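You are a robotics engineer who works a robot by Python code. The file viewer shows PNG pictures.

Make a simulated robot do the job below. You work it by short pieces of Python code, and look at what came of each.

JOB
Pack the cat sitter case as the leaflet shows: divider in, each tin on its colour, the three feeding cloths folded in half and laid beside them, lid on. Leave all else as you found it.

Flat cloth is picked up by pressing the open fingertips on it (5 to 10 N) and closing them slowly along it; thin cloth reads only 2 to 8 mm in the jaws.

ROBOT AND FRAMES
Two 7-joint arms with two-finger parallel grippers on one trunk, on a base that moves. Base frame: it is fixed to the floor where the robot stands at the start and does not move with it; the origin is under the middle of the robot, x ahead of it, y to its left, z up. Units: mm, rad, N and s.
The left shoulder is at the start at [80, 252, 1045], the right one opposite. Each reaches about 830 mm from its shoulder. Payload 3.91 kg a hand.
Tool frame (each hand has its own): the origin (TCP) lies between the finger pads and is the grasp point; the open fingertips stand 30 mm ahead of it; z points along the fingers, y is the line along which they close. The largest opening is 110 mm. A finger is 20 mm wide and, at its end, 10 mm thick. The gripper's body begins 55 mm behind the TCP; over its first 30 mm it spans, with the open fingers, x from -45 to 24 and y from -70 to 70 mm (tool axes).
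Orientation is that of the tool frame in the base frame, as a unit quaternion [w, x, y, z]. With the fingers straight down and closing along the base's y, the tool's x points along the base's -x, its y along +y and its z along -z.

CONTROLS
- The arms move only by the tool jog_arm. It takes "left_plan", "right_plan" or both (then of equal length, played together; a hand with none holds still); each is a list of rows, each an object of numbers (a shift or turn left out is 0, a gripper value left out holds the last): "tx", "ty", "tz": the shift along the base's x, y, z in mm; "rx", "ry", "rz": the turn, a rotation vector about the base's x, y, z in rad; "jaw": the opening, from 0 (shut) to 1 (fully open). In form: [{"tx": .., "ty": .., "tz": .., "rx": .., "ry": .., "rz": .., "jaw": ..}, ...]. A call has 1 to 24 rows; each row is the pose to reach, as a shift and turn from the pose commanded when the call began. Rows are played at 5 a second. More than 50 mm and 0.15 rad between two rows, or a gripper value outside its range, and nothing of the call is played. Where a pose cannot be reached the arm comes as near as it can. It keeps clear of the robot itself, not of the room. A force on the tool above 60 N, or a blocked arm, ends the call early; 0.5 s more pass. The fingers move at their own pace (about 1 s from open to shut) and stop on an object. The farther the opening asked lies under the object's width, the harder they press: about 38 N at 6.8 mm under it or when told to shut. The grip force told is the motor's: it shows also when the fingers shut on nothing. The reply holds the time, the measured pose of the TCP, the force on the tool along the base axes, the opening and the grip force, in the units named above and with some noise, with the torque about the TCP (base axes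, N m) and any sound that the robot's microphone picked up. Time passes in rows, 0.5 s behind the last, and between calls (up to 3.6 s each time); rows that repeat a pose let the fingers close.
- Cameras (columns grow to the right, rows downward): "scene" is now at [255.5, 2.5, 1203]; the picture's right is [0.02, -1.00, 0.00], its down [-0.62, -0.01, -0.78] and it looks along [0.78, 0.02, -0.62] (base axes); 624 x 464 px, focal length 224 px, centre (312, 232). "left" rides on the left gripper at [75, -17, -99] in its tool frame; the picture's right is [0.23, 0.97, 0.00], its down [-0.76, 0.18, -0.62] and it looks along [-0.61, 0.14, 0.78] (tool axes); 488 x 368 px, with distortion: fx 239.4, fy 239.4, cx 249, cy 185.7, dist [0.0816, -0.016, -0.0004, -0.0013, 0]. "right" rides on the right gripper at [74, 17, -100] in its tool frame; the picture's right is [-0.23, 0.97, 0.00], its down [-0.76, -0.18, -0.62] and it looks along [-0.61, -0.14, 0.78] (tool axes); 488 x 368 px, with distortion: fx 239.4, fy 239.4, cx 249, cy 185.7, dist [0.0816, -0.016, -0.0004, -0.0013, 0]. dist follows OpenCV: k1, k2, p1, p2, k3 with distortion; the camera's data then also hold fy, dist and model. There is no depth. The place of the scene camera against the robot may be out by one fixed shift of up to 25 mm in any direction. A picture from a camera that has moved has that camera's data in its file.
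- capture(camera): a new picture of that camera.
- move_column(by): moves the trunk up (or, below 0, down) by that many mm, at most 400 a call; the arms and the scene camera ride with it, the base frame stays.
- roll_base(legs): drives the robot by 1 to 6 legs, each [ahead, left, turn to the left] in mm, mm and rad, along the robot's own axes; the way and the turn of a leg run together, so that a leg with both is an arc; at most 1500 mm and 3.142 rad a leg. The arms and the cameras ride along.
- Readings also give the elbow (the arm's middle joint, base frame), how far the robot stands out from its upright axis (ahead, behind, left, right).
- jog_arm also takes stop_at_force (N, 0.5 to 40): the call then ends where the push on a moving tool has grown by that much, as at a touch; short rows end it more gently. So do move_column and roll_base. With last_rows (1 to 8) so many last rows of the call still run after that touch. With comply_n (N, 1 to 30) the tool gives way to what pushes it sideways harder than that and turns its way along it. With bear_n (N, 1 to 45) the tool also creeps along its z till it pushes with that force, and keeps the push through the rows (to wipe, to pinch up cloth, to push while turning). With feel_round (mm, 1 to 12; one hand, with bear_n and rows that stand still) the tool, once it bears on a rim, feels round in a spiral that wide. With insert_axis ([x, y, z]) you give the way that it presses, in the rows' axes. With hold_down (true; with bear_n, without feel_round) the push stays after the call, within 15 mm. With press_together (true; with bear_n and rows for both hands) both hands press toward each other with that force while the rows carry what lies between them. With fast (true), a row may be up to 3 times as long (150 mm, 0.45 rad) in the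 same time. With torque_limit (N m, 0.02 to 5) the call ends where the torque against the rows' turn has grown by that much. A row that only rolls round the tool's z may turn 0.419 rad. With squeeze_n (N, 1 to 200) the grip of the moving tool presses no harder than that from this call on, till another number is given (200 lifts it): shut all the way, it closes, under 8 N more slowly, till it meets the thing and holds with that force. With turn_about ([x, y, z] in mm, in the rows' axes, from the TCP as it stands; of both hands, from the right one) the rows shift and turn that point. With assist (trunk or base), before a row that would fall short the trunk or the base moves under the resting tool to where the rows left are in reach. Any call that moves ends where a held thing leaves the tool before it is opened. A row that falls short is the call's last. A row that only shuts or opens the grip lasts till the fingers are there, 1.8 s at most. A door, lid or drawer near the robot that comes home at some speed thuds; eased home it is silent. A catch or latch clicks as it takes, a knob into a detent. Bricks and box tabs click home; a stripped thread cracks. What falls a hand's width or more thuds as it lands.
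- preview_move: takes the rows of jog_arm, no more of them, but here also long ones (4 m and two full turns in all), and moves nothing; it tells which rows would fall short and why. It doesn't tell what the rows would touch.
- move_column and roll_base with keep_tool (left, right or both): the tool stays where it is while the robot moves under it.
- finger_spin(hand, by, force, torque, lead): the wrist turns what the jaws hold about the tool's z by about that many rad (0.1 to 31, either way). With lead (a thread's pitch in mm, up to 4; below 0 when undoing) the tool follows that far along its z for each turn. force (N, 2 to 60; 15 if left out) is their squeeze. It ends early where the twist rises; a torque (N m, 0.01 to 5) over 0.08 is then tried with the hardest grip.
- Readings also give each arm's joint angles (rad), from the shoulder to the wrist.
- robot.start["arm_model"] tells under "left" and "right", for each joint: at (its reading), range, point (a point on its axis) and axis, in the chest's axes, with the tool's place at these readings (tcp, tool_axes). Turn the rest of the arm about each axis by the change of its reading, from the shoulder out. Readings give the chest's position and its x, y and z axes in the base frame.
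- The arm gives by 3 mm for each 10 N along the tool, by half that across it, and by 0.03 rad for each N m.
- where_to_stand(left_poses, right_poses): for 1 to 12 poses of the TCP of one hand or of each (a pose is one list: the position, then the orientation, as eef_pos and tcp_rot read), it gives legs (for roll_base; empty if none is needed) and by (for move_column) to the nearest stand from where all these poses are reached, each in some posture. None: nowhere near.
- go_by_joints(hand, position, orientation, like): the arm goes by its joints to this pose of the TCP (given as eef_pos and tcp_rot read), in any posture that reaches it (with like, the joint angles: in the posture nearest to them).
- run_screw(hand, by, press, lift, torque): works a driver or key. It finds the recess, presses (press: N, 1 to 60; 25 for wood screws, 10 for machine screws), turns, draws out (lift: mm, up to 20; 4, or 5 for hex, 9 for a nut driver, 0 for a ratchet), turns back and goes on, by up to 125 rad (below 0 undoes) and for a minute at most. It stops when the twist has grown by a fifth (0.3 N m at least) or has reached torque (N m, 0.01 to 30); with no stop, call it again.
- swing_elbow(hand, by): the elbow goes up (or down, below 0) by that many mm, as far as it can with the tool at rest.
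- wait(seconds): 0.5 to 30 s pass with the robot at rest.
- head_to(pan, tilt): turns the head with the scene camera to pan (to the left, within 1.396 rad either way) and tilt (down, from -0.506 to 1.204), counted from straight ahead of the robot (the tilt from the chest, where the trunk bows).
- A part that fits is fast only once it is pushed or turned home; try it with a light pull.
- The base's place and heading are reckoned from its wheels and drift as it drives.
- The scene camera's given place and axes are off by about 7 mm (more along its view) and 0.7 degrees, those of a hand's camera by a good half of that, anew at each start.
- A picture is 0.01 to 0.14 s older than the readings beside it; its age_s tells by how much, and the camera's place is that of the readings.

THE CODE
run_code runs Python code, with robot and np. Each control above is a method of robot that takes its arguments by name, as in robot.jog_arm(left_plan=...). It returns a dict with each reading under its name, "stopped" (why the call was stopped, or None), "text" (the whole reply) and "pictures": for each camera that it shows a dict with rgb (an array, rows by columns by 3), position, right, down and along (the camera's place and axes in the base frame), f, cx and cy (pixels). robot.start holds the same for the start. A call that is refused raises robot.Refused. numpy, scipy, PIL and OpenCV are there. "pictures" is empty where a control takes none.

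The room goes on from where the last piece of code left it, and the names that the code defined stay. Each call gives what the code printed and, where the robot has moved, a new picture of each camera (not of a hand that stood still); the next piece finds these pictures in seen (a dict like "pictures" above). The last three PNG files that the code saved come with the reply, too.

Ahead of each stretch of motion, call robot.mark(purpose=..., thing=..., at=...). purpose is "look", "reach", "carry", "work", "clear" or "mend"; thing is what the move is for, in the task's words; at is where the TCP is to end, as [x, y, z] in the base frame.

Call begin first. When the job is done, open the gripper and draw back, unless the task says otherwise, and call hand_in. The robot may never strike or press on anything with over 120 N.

Request:
begin()

```text
The code runs in /workdir/runs/start0.
t: 0.0
left_eef_pos: [386.4, 193.5, 963.2]
left_tcp_rot: [-0.001, 0.0, 1.0, 0.004]
left_contact_force: [0.0, 0.0, 0.0]
left_wrist_torque: [0.0, 0.0, 0.0]
left_gripper_width: 110.2
left_finger_force: 0.0
left_joint angles: [2.403, 0.871, -1.471, 2.25, 1.883, -1.7, 1.407]
left_elbow: [308.9, 487.0, 1107.0]
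right_eef_pos: [396.0, -165.6, 986.0]
right_tcp_rot: [-0.001, 0.002, 1.0, 0.005]
right_contact_force: [0.0, 0.0, 0.0]
right_wrist_torque: [0.0, 0.0, 0.0]
right_gripper_width: 110.2
right_finger_force: 0.0
right_joint angles: [2.464, 0.777, -1.478, 2.169, -1.206, 1.688, -1.712]
right_elbow: [325.1, -464.1, 1127.1]
trunk travel left (down, up): [-306.0, 208.0]
robot x, y, heading: [-2.9, 0.5, 0.002]
stands out: [440.0, 320.0, 550.0, 530.0]
chest position: [62.9, 0.1, 1055.6]
chest axes: [[0.836, 0.0, -0.5487], [0.0, 1.0, 0.0], [0.5487, 0.0, 0.836]]
head pan, tilt: [0.023, 0.672]
at 0 s; pictures: scene, right, left
```

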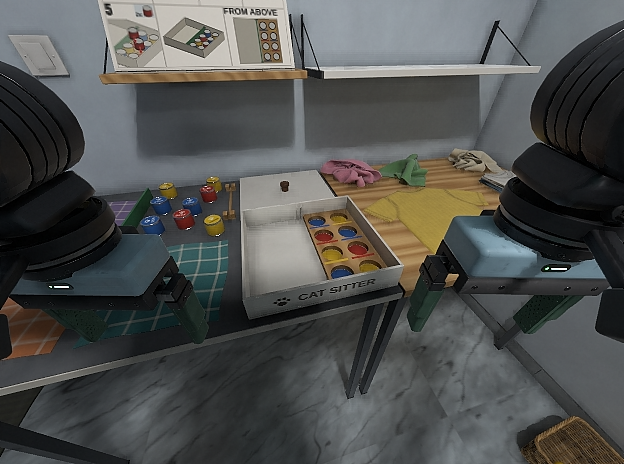

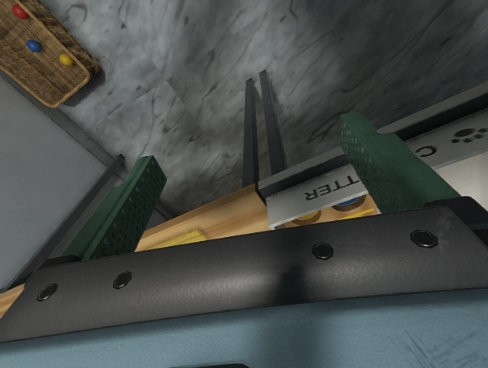

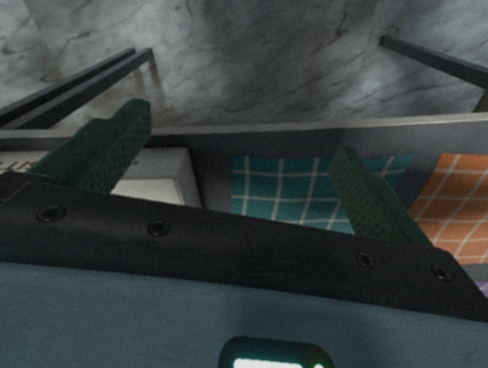

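```python
from PIL import Image
import cv2, json
print(robot.start.keys())
p=robot.start['pictures']['scene']
print({k:v for k,v in p.items() if k!='rgb'})
def save(p,name,box=None,s=3):
    im=p['rgb'] if isinstance(p,dict) else p
    im=Image.fromarray(np.asarray(im).astype(np.uint8))
    if box: im=im.crop(box)
    im=im.resize((int(im.width*s),int(im.height*s)),Image.LANCZOS)
    im.save(name)
save(p,'a.png',(80,0,320,100),6)
save(p,'b.png',(90,150,430,350),4)
print(robot.start['arm_model'])
```

```text
dict_keys(['stopped', 'text', 't', 'left_eef_pos', 'left_tcp_rot', 'left_contact_force', 'left_wrist_torque', 'left_gripper_width', 'left_finger_force', 'left_joint angles', 'left_elbow', 'right_eef_pos', 'right_tcp_rot', 'right_contact_force', 'right_wrist_torque', 'right_gripper_width', 'right_finger_force', 'right_joint angles', 'right_elbow', 'trunk travel left (down, up)', 'robot x, y, heading', 'stands out', 'chest position', 'chest axes', 'head pan, tilt', 'pictures', 'arm_model'])
{'position': array([ 255.5,    2.5, 1203. ]), 'right': array([ 0.0223, -0.9998,  0.    ]), 'down': array([-0.6224, -0.0139, -0.7825]), 'along': array([ 0.7823,  0.0174, -0.6226]), 'f': 224.0, 'cx': 312.0, 'cy': 232.0, 'age_s': 0.027}
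{'left': {'at': [2.40367, 0.87074, -1.47114, 2.24955, 1.88269, -1.69943, 1.40691], 'range': [[-1.15192, 2.96706], [-0.40143, 2.56563], [-2.56563, 2.56563], [0.03491, 2.51327], [-2.86234, 2.86234], [-2.00713, 2.00713], [-3.00197, 3.00197]], 'point': [[20.0, 182.0, 0.0], [20.0, 252.0, 0.0], [63.3, 328.4, 47.6], [177.4, 487.3, 177.5], [202.6, 396.8, 219.3], [217.0, 192.3, 259.2], [247.1, 192.6, 213.2]], 'axis': [[0.0, -1.0, 0.0], [-0.7398, 0.0, 0.6728], [-0.4334, -0.7648, -0.4766], [0.7873, -0.0641, -0.6132], [-0.0691, 0.9792, -0.191], [-0.8247, -0.1638, -0.5414], [-0.5479, -0.0065, 0.8365]], 'slides': [False, False, False, False, False, False, False], 'tcp': [321.1, 193.5, 100.3], 'tool_axes': [[-0.8365, -0.0006, -0.5479], [-0.0041, 1.0, 0.0051], [0.5479, 0.0065, -0.8365]]}, 'right': {'at': [2.4644, 0.77597, -1.47847, 2.1691, -1.2055, 1.68721, -1.71164], 'range': [[-1.15192, 2.96706], [-0.40143, 2.56563], [-2.56563, 2.56563], [0.03491, 2.51327], [-2.86234, 2.86234], [-2.00713, 2.00713], [-3.00197, 3.00197]], 'point': [[20.0, -182.0, 0.0], [20.0, -252.0, 0.0], [64.6, -321.9, 55.5], [179.8, -463.8, 203.2], [201.9, -372.6, 245.2], [212.3, -167.5, 283.5], [242.5, -167.0, 237.5]], 'axis': [[0.0, -1.0, 0.0], [0.7794, 0.0, -0.6266], [0.4472, -0.7004, 0.5563], [-0.8165, -0.0658, 0.5736], [0.0498, 0.9818, 0.1835], [-0.8289, 0.1432, -0.5407], [0.5476, 0.0102, -0.8367]], 'slides': [False, False, False, False, False, False, False], 'tcp': [316.4, -165.6, 124.5], 'tool_axes': [[-0.8368, 0.0028, -0.5476], [-0.0033, 0.9999, 0.0101], [0.5476, 0.0102, -0.8367]]}}
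at 0 s; pictures: a.png, b.png
```

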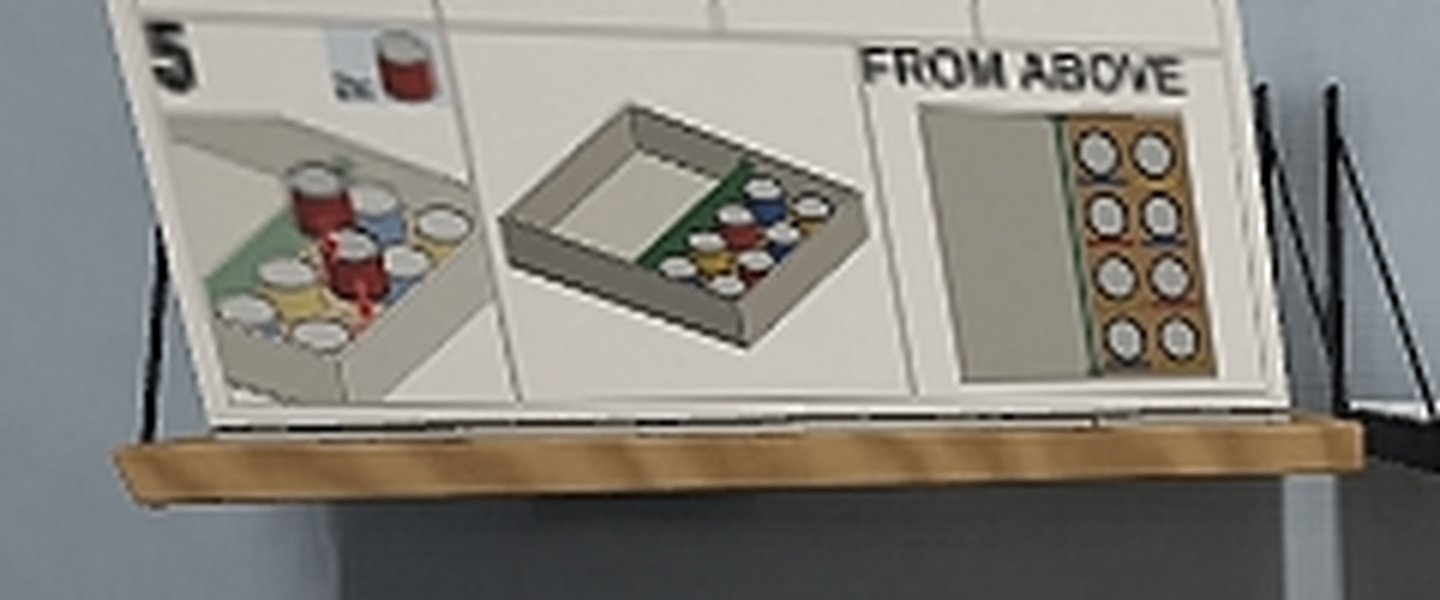

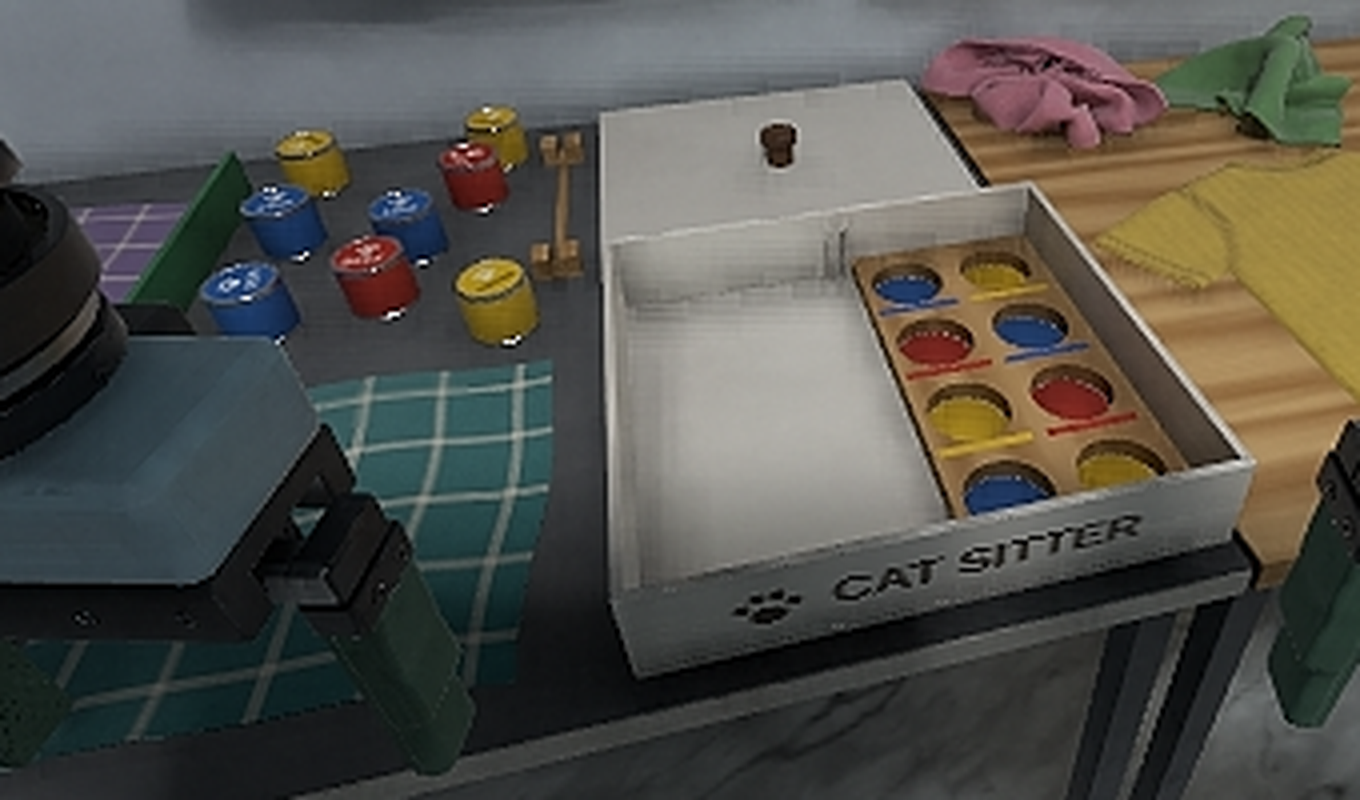

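```python
P0=robot.start['pictures']['scene']
robot.mark(purpose='look',thing='leaflet',at=[386,193,963])
r=robot.head_to(pan=0.35,tilt=0.0)
print(r['text'])
p=robot.capture(camera='scene')['pictures']['scene']
P1=p
print({k:v for k,v in p.items() if k!='rgb'})
save(p,'a.png',None,2)
```

```text
t: 1.4
left_eef_pos: [386.4, 193.5, 963.2]
left_tcp_rot: [-0.001, 0.0, 1.0, 0.004]
left_contact_force: [0.1, -0.1, 0.2]
left_wrist_torque: [0.02, 0.01, 0.0]
left_gripper_width: 110.2
left_finger_force: 0.0
left_joint angles: [2.403, 0.871, -1.471, 2.25, 1.883, -1.7, 1.407]
left_elbow: [308.9, 487.0, 1107.0]
right_eef_pos: [396.0, -165.6, 986.0]
right_tcp_rot: [-0.001, 0.002, 1.0, 0.005]
right_contact_force: [0.0, -0.3, 0.2]
right_wrist_torque: [0.04, -0.01, 0.0]
right_gripper_width: 110.2
right_finger_force: 0.1
right_joint angles: [2.464, 0.777, -1.478, 2.169, -1.206, 1.688, -1.712]
right_elbow: [325.1, -464.1, 1127.1]
trunk travel left (down, up): [-306.0, 208.0]
robot x, y, heading: [-2.9, 0.5, 0.002]
stands out: [440.0, 320.0, 550.0, 530.0]
chest position: [62.9, 0.1, 1055.6]
chest axes: [[0.836, 0.0, -0.5487], [0.0, 1.0, 0.0], [0.5487, 0.0, 0.836]]
head pan, tilt: [0.349, 0.0]
{'position': array([ 259.4,   42.2, 1285. ]), 'right': array([ 0.342 , -0.9397,  0.    ]), 'down': array([-8.e-04, -3.e-04, -1.e+00]), 'along': array([ 9.397e-01,  3.420e-01, -8.000e-04]), 'f': 224.0, 'cx': 312.0, 'cy': 232.0, 'age_s': 0.036}
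at 1 s; pictures: scene, a.png
```

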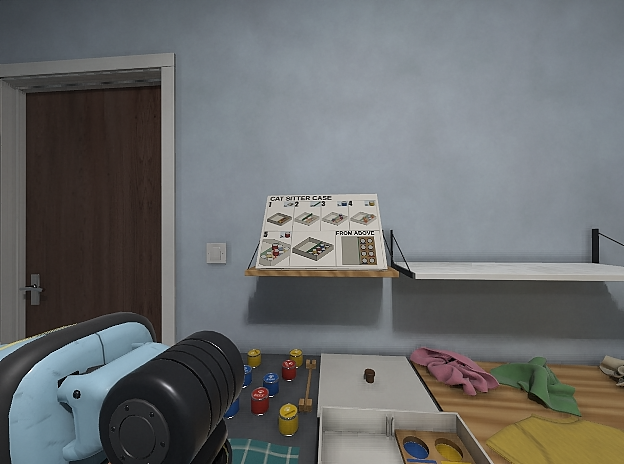

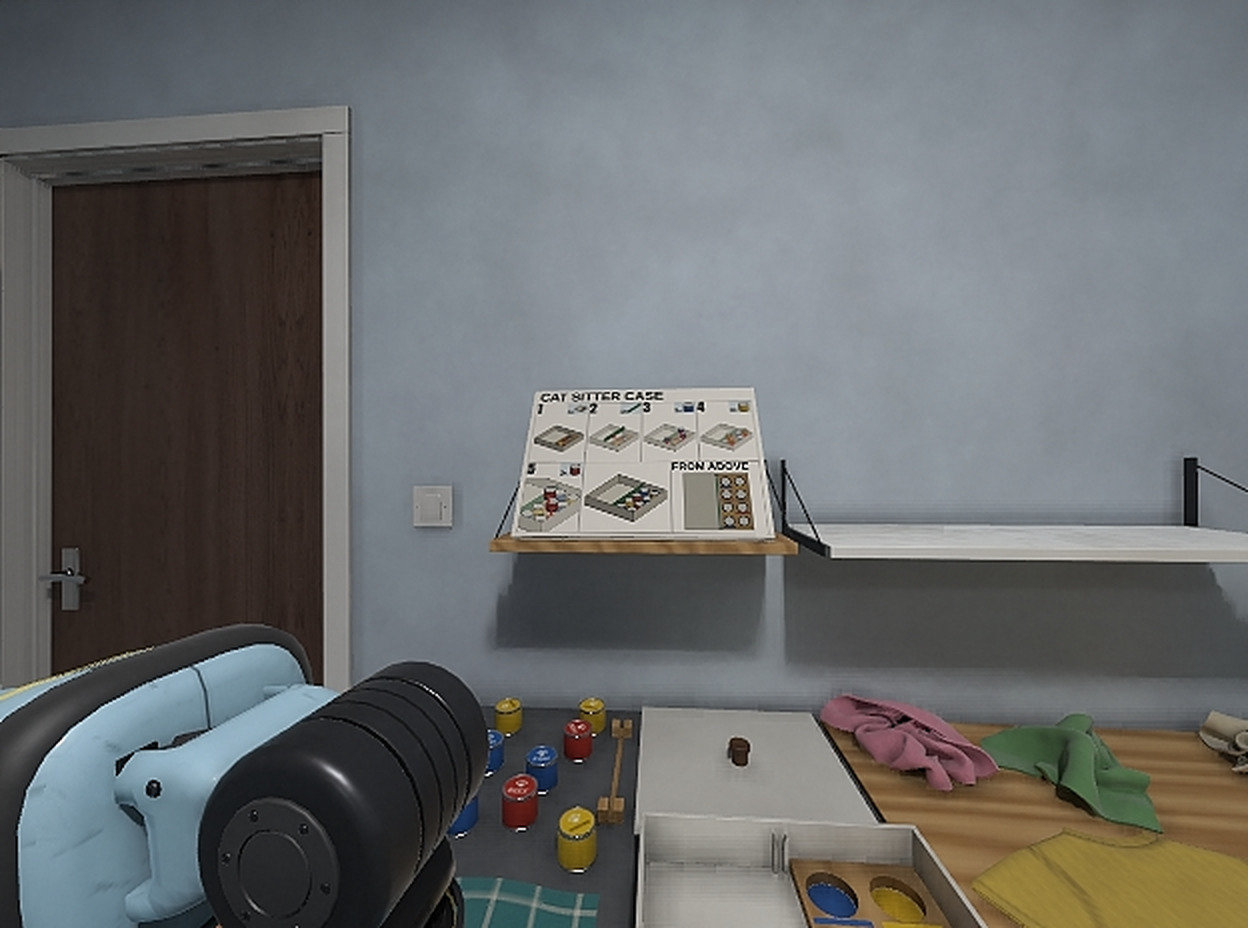

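```python
def avg(cam='scene',n=6):
    ps=[robot.capture(camera=cam)['pictures'][cam] for i in range(n)]
    q=dict(ps[-1]); q['rgb']=np.mean([np.asarray(x['rgb']).astype(float) for x in ps],0)
    return q
P1=avg()
save(P1,'a.png',(250,188,395,275),10)
```

```text
at 1 s; pictures: a.png
```

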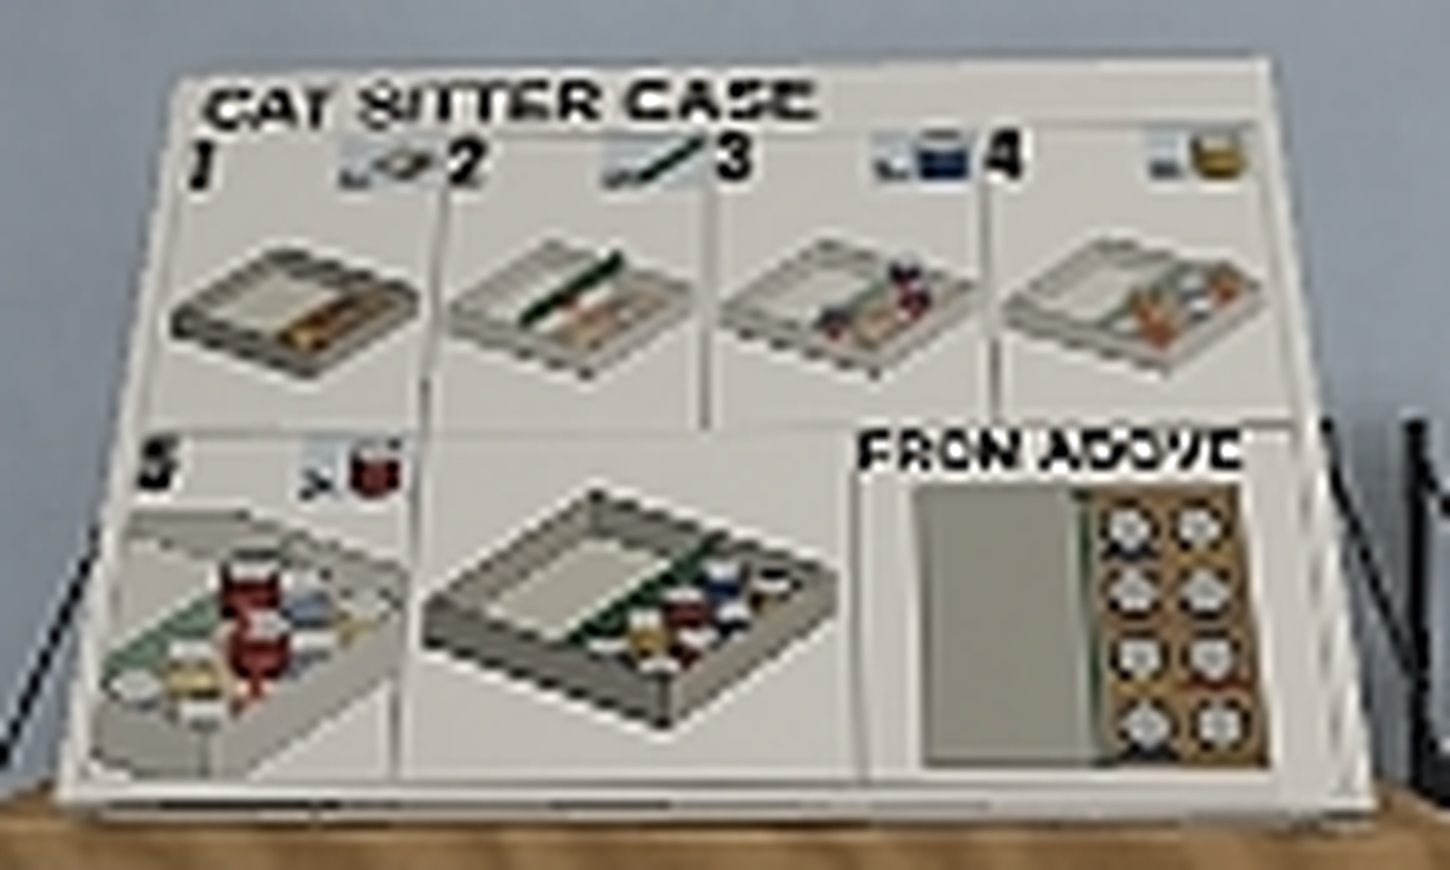

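```python
robot.mark(purpose='look',thing='feeding cloths and divider',at=[386,193,963])
r=robot.head_to(pan=0.75,tilt=0.8)
P2=avg()
print({k:v for k,v in P2.items() if k!='rgb'})
save(P2,'a.png',None,2.5)
PL0=avg('left'); PR0=avg('right')
print({k:v for k,v in PL0.items() if k!='rgb'})
save(PL0,'b.png',None,2.5);save(PR0,'c.png',None,2.5)
```

```text
{'position': array([ 219.5,   71. , 1189.4]), 'right': array([ 0.6826, -0.7308,  0.    ]), 'down': array([-0.5232, -0.4887, -0.6981]), 'along': array([ 0.5102,  0.4766, -0.716 ]), 'f': 224.0, 'cx': 312.0, 'cy': 232.0, 'age_s': 0.025}
{'position': array([ 311.8,  175. , 1062.5]), 'right': array([-0.2272,  0.9738,  0.0064]), 'down': array([0.7617, 0.1736, 0.6242]), 'along': array([ 0.6067,  0.1466, -0.7812]), 'f': 239.4, 'cx': 249.0, 'cy': 185.7, 'fy': 239.4, 'dist': array([ 0.0816, -0.016 , -0.0004, -0.0013,  0.    ]), 'model': 'radial', 'age_s': 0.044}
at 3 s; pictures: scene, a.png, b.png, c.png
```

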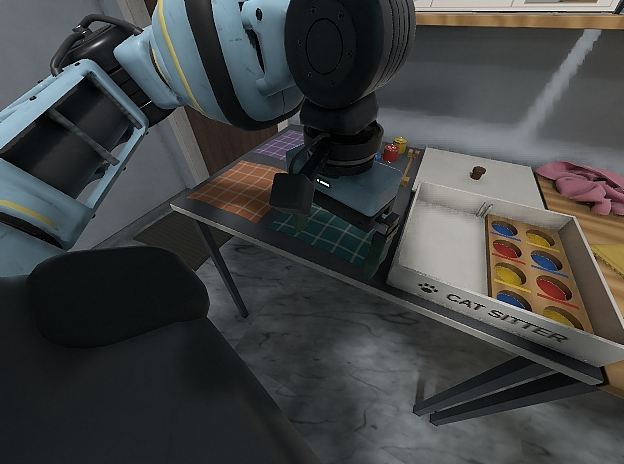

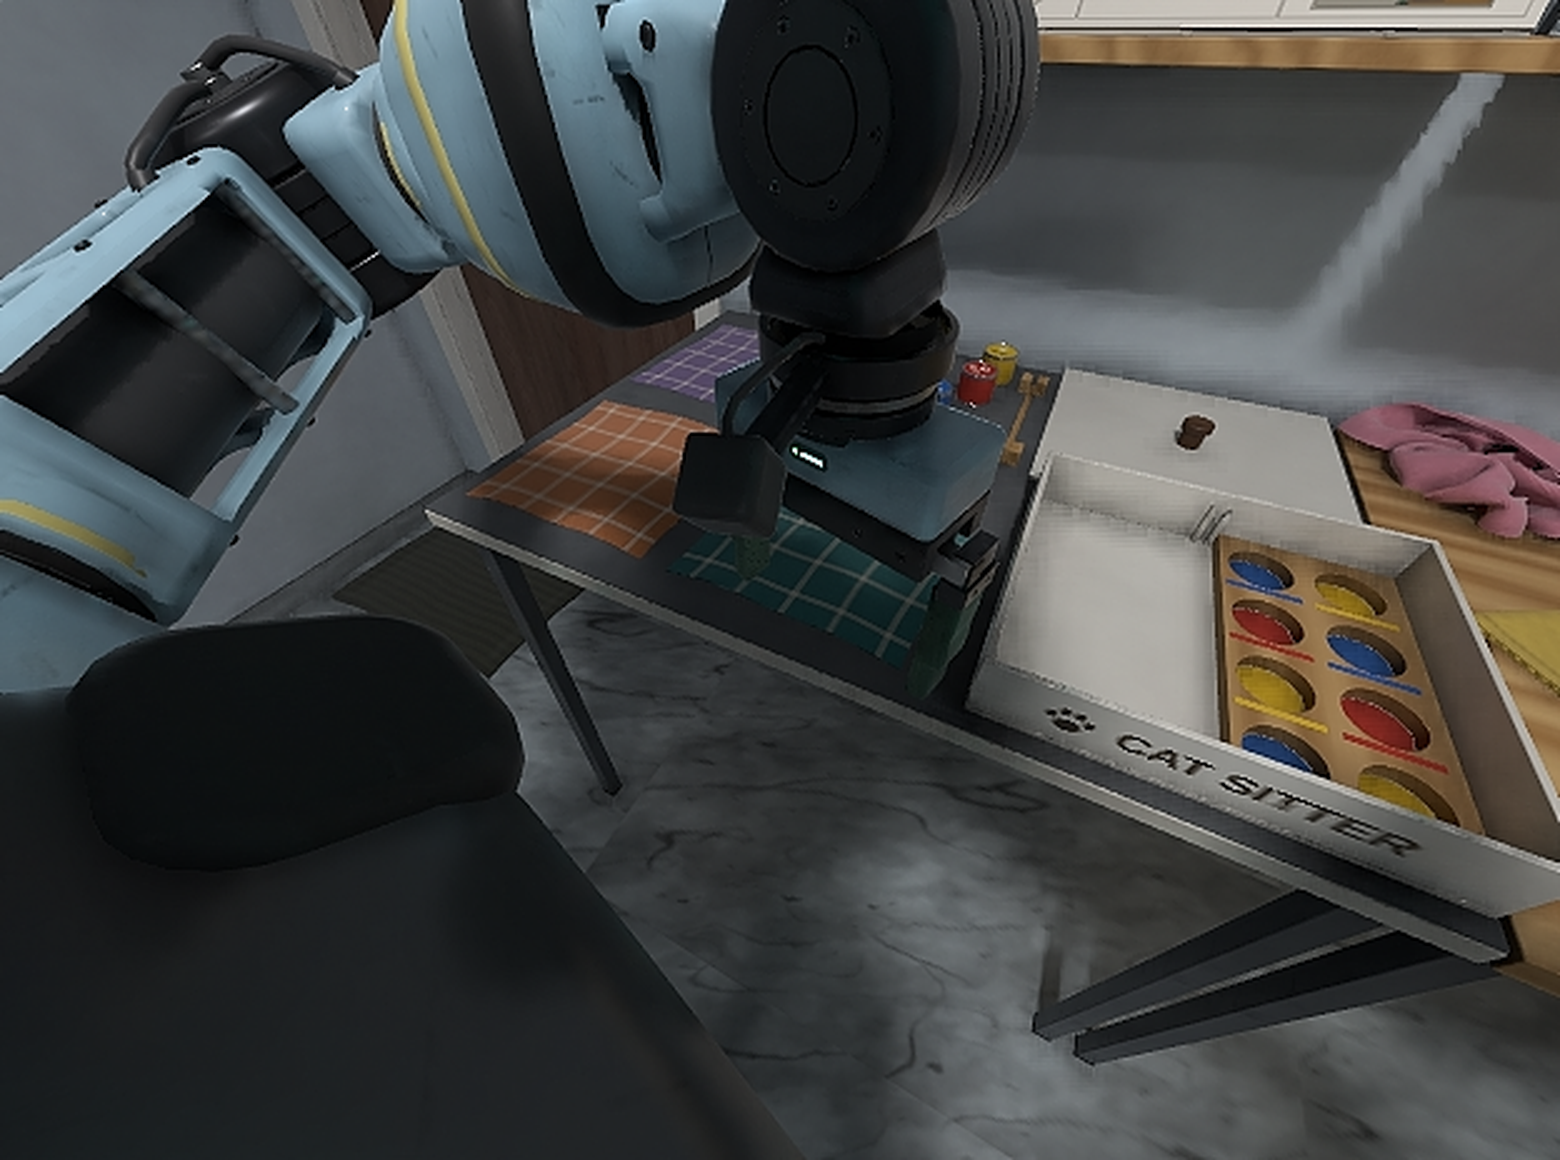

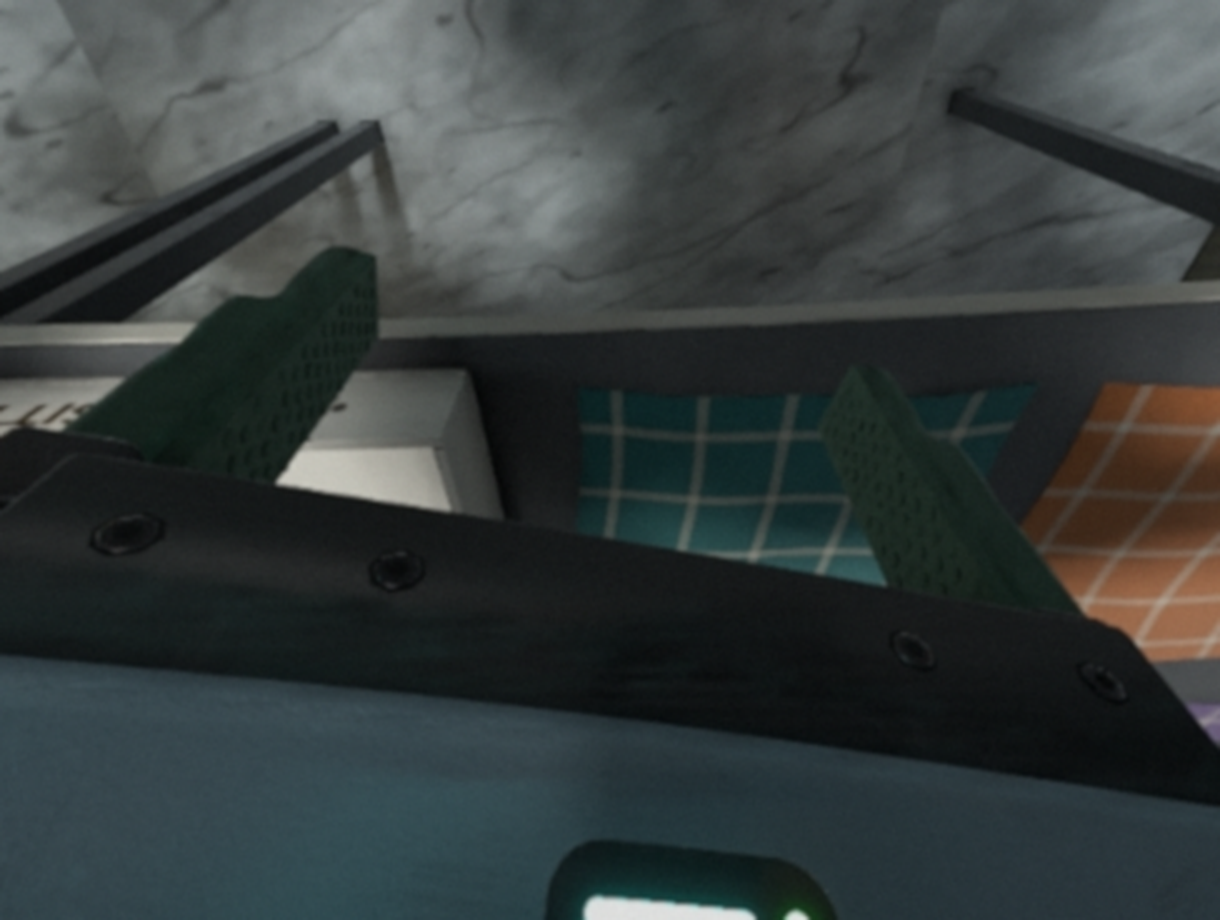

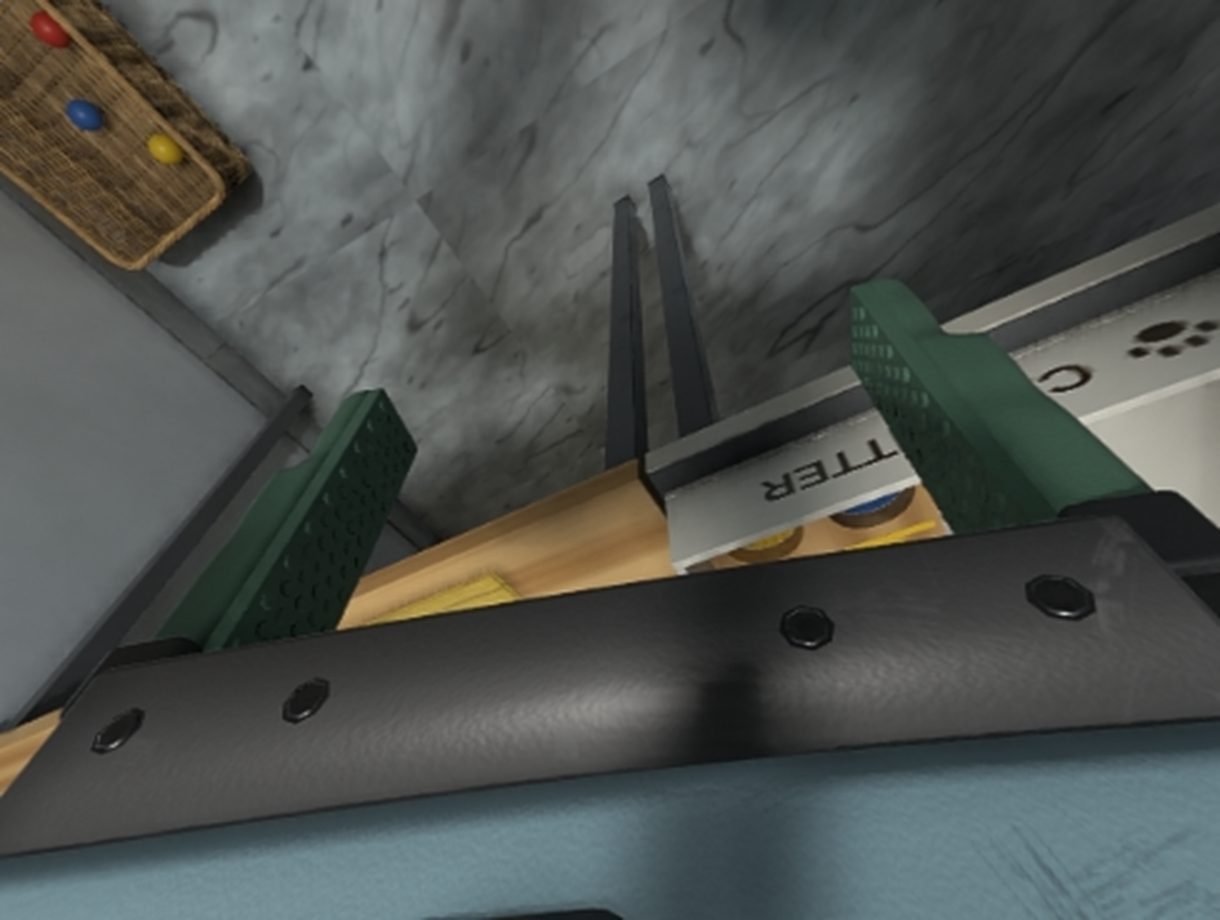

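```python
def Kd(p):
    K=np.array([[p['f'],0,p['cx']],[0,p.get('fy',p['f']),p['cy']],[0,0,1.]])
    return K,np.array(p.get('dist',np.zeros(5)),float)
def Rm(p):
    R=np.array([p['right'],p['down'],p['along']],float)
    U,S,V=np.linalg.svd(R); return U@V
def ray(p,u,v):
    K,d=Kd(p)
    x=cv2.undistortPoints(np.array([[[u,v]]],float),K,d)[0,0]
    w=Rm(p).T@np.array([x[0],x[1],1.]); return np.array(p['position'],float),w/np.linalg.norm(w)
def onz(p,u,v,z):
    o,w=ray(p,u,v); return o+w*(z-o[2])/w[2]
def proj(p,X):
    X=np.atleast_2d(np.array(X,float)); K,d=Kd(p)
    Y=(X-np.array(p['position']))@Rm(p).T
    x=Y[:,0]/Y[:,2];y=Y[:,1]/Y[:,2];r2=x*x+y*y
    k=1+d[0]*r2+d[1]*r2*r2
    xd=x*k+2*d[2]*x*y+d[3]*(r2+2*x*x); yd=y*k+d[2]*(r2+2*y*y)+2*d[3]*x*y
    out=np.stack([K[0,0]*xd+K[0,2],K[1,1]*yd+K[1,2]],1)
    out[(Y[:,2]<=0)|((r2>3)&(abs(d[0])>0))]=-1e4
    return out
def tri(obs):
    A=np.zeros((3,3));b=np.zeros(3)
    rs=[ray(*o) for o in obs]
    for o,w in rs:
        M=np.eye(3)-np.outer(w,w);A+=M;b+=M@o
    X=np.linalg.solve(A,b)
    return X.round(1),[round(float(np.linalg.norm(np.cross(X-o,w))),1) for o,w in rs]
b=lambda x,y:(P0,x/4+90-.5,y/4+150-.5)
f=lambda P,x,y:(P,x/2.5-.5,y/2.5-.5)
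print('teal nr',tri([b(515,683),f(PL0,580,388)]))
print('case nlb',tri([b(637,677),f(PL0,467,369),f(P2,966,707)]))
print('case nlt',tri([b(611,597),f(PL0,441,445)]))
print('case nrt',tri([b(1254,463),f(PR0,675,568)]))
print('case nrb',tri([b(1235,530),f(PR0,666,496)]))
print('orange nr',tri([f(P2,640,558),f(PL0,1104,382)]))
print('teal nl',tri([f(P2,668,571),f(PL0,1036,384)]))
print('leg',tri([f(P2,1043,1038),f(PL0,378,122),f(PR0,664,176)]))
print('case frt',tri([b(1030,182),f(P2,1439,540),(P1,917/2-.5,825/2-.5)]))
print('case flt',tri([b(609,241),f(P2,1052,453),(P1,644/2-.5,814/2-.5)]))
```

```text
teal nr (array([484.7, 192.5, 788.3]), [5.2, 5.2])
case nlb (array([489.1, 130.9, 794.4]), [2.4, 10.7, 8.9])
case nlt (array([492.2, 134.4, 848.9]), [6.2, 6.2])
case nrt (array([ 579.5, -178.8,  858.4]), [1.5, 1.5])
case nrb (array([ 572.4, -178.9,  808.9]), [4.2, 4.2])
orange nr (array([399.3, 408.8, 840.5]), [5.8, 5.8])
teal nl (array([395.1, 359.5, 863.4]), [3.8, 3.8])
leg (array([ 564.7, -138. ,   65.7]), [21.6, 19.0, 6.3])
case frt (array([835.4, -88.5, 884.5]), [3.7, 2.2, 3.9])
case flt (array([759.2, 202. , 876. ]), [0.8, 1.4, 1.5])
at 3 s; pictures: none, as the robot has not moved
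```

```python
from PIL import ImageDraw
def ortho(p,z,xr,yr,s=1.0,name=None,grid=50,T=None):
    # image: up=+x, left=+y ; T maps local->base
    xs=np.arange(xr[1],xr[0],-1/s); ys=np.arange(yr[1],yr[0],-1/s)
    Y,X=np.meshgrid(ys,xs)
    W=np.stack([X.ravel(),Y.ravel(),np.full(X.size,z)],1)
    if T is not None: W=T(W)
    uv=proj(p,W).astype(np.float32).reshape(X.shape+(2,))
    im=cv2.remap(np.asarray(p['rgb']).astype(np.float32),uv[...,0],uv[...,1],cv2.INTER_CUBIC)
    im=Image.fromarray(np.clip(im,0,255).astype(np.uint8))
    if grid:
        d=ImageDraw.Draw(im,'RGBA')
        for x in range(int(np.ceil(xr[0]/grid))*grid,int(xr[1]),grid):
            d.line([(0,(xr[1]-x)*s),(im.width,(xr[1]-x)*s)],fill=(0,255,255,70)); d.text((2,(xr[1]-x)*s-11),str(x),fill=(255,255,0))
        for y in range(int(np.ceil(yr[0]/grid))*grid,int(yr[1]),grid):
            d.line([((yr[1]-y)*s,0),((yr[1]-y)*s,im.height)],fill=(0,255,255,70)); d.text(((yr[1]-y)*s+2,2),str(y),fill=(255,255,0))
    if name: im.save(name)
    return im
ortho(P0,805,(250,1150),(-300,900),1.1,'a.png');ortho(P2,805,(250,1150),(-300,900),1.1,'b.png');ortho(PL0,805,(250,1150),(-300,900),1.1,'c.png')
```

```text
at 3 s; pictures: a.png, b.png, c.png
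```

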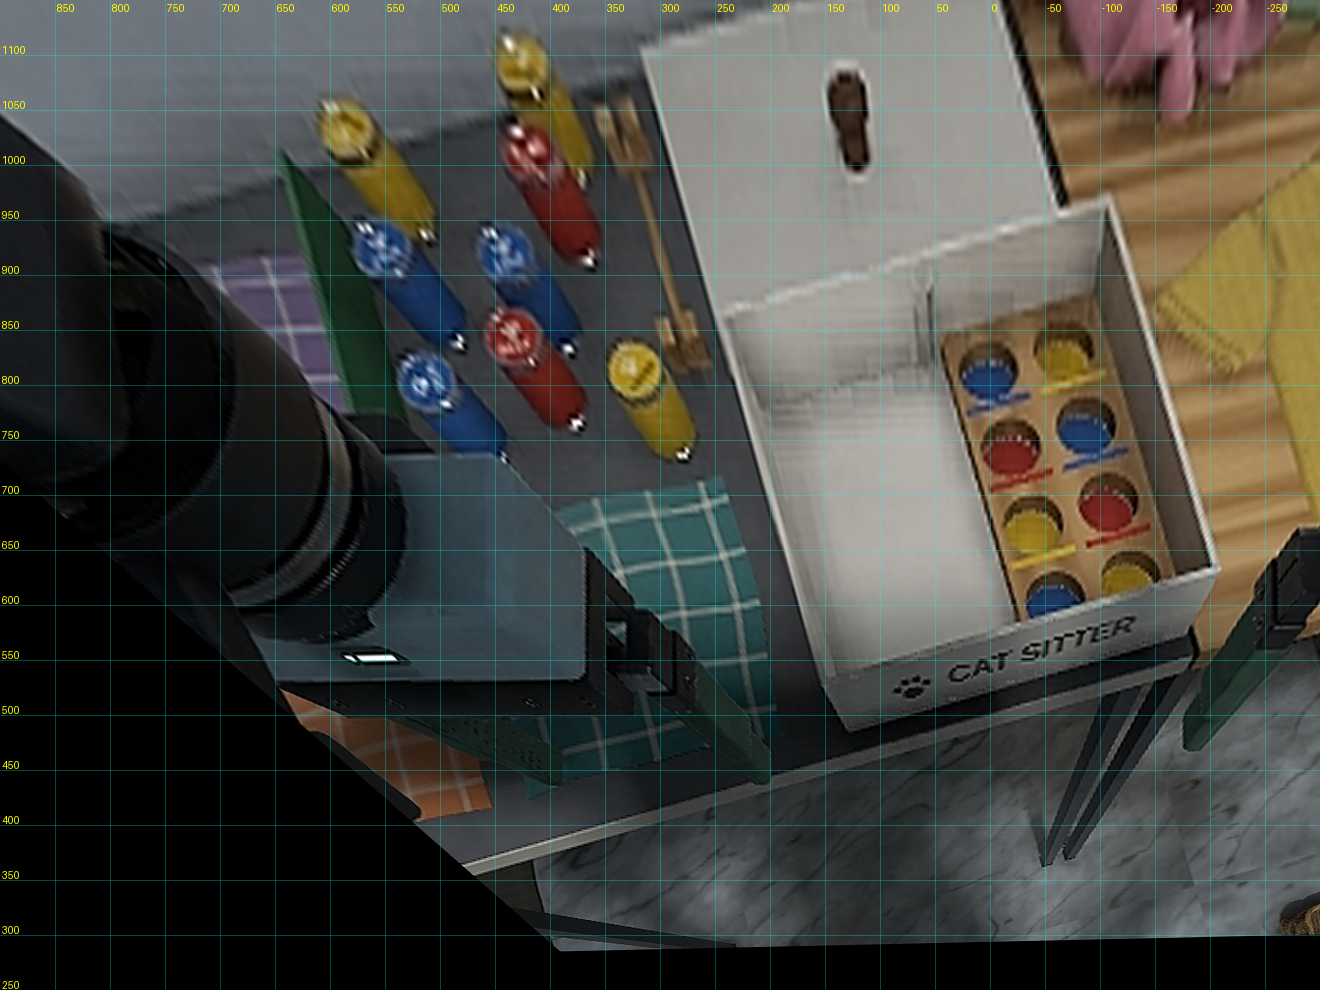

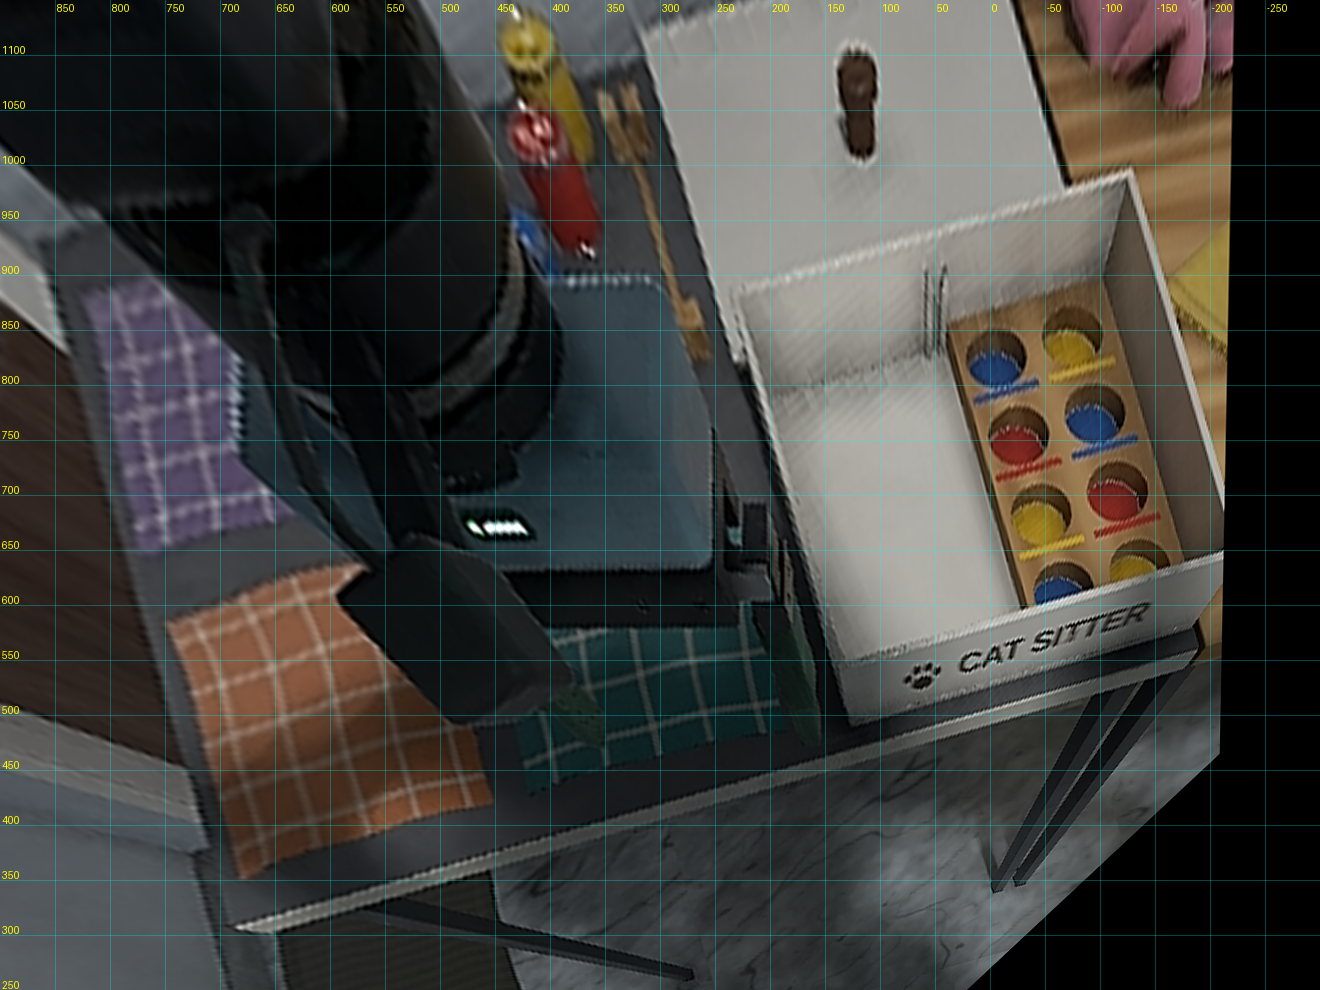

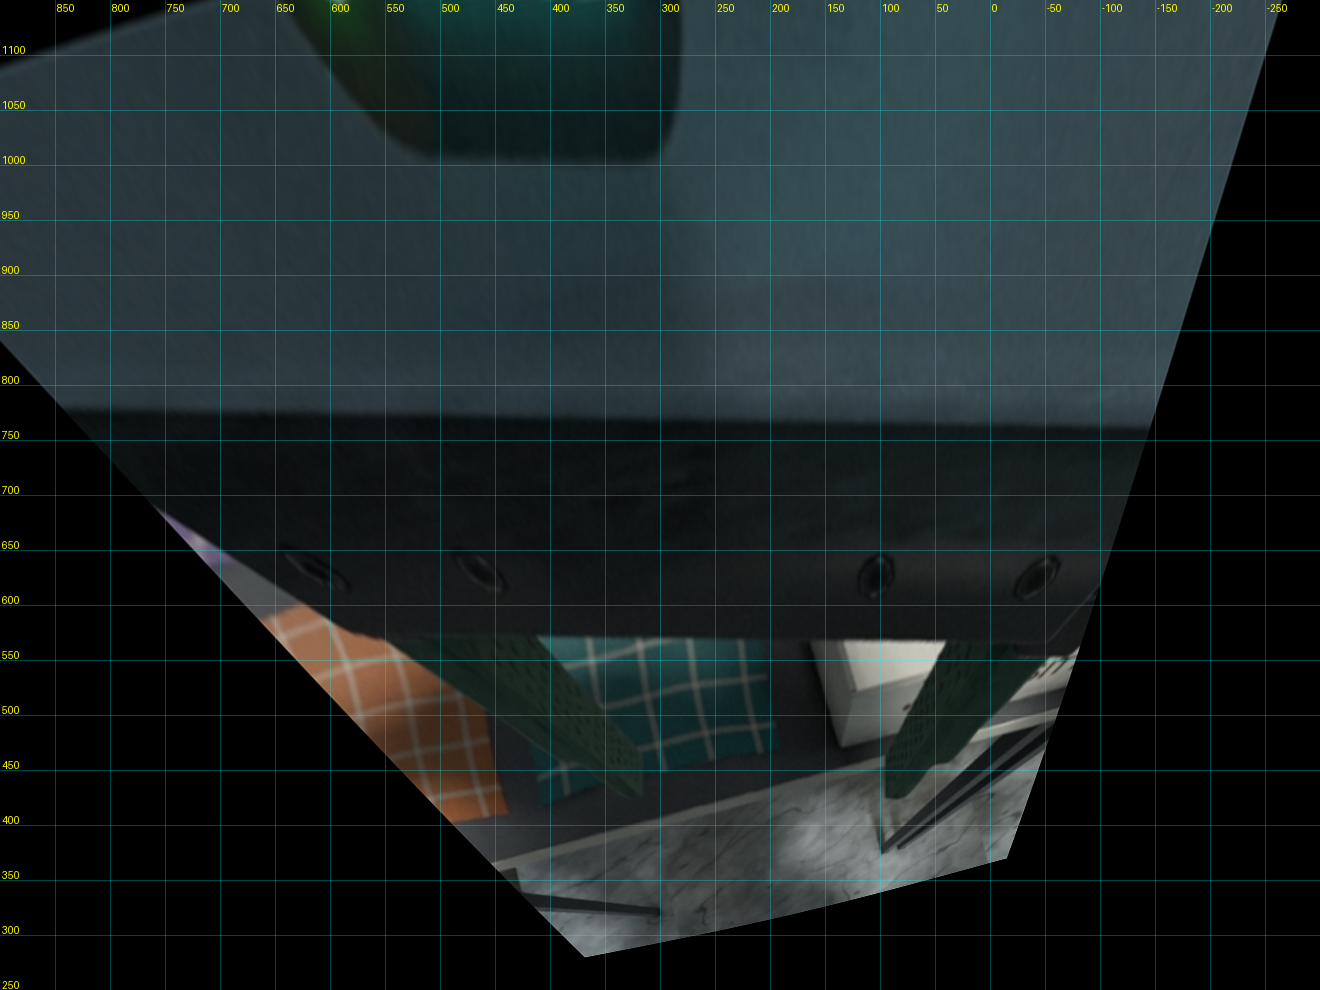

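```python
from scipy.spatial.transform import Rotation as Rot
TH=np.radians(16.0)
def Rz(a): return Rot.from_euler('z',a).as_matrix()
def T2B(X): return np.asarray(X,float)@Rz(TH).T
def B2T(X): return np.asarray(X,float)@Rz(TH)
def Rdown(yaw=0,pitch=0,lean_dir=0):
    # yaw in table frame; pitch>0: fingers point toward +lean_dir (table frame)
    L=Rz(lean_dir)@Rot.from_euler('y',-pitch).as_matrix()@Rz(-lean_dir)
    return Rz(TH)@L@Rz(yaw)@Rot.from_euler('y',np.pi).as_matrix()
def quat(R):
    q=Rot.from_matrix(R).as_quat(); return [float(q[3]),float(q[0]),float(q[1]),float(q[2])]
def q2R(q): return Rot.from_quat([q[1],q[2],q[3],q[0]]).as_matrix()
def pose(X,R): return [float(v) for v in T2B(X)]+quat(R)
ortho(P0,805,(450,1250),(-400,650),1.3,'a.png',T=T2B);ortho(P2,805,(450,1250),(-400,650),1.3,'b.png',T=T2B)
for nm,L in [('tins',[pose([1075,90,860],Rdown()),pose([1060,240,860],Rdown()),pose([545,-290,860],Rdown())]),
             ('far',[pose([1075,90,860],Rdown())]),
             ('far tilt',[pose([1075,90,860],Rdown(0,0.5))]),
             ('purple',[pose([1060,450,835],Rdown())])]:
    r=robot.where_to_stand(left_poses=L); print(nm,r['text'])
```

```text
tins legs: [[375.0, 75.0, 0.0], [0.0, 0.0, -0.262]]
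by: 100.0
far legs: [[450.0, 150.0, 0.0]]
by: 100.0
far tilt legs: [[375.0, 75.0, 0.0]]
by: 0.0
purple legs: [[450.0, 150.0, 0.0]]
by: 100.0
at 3 s; pictures: scene, a.png, b.png
```

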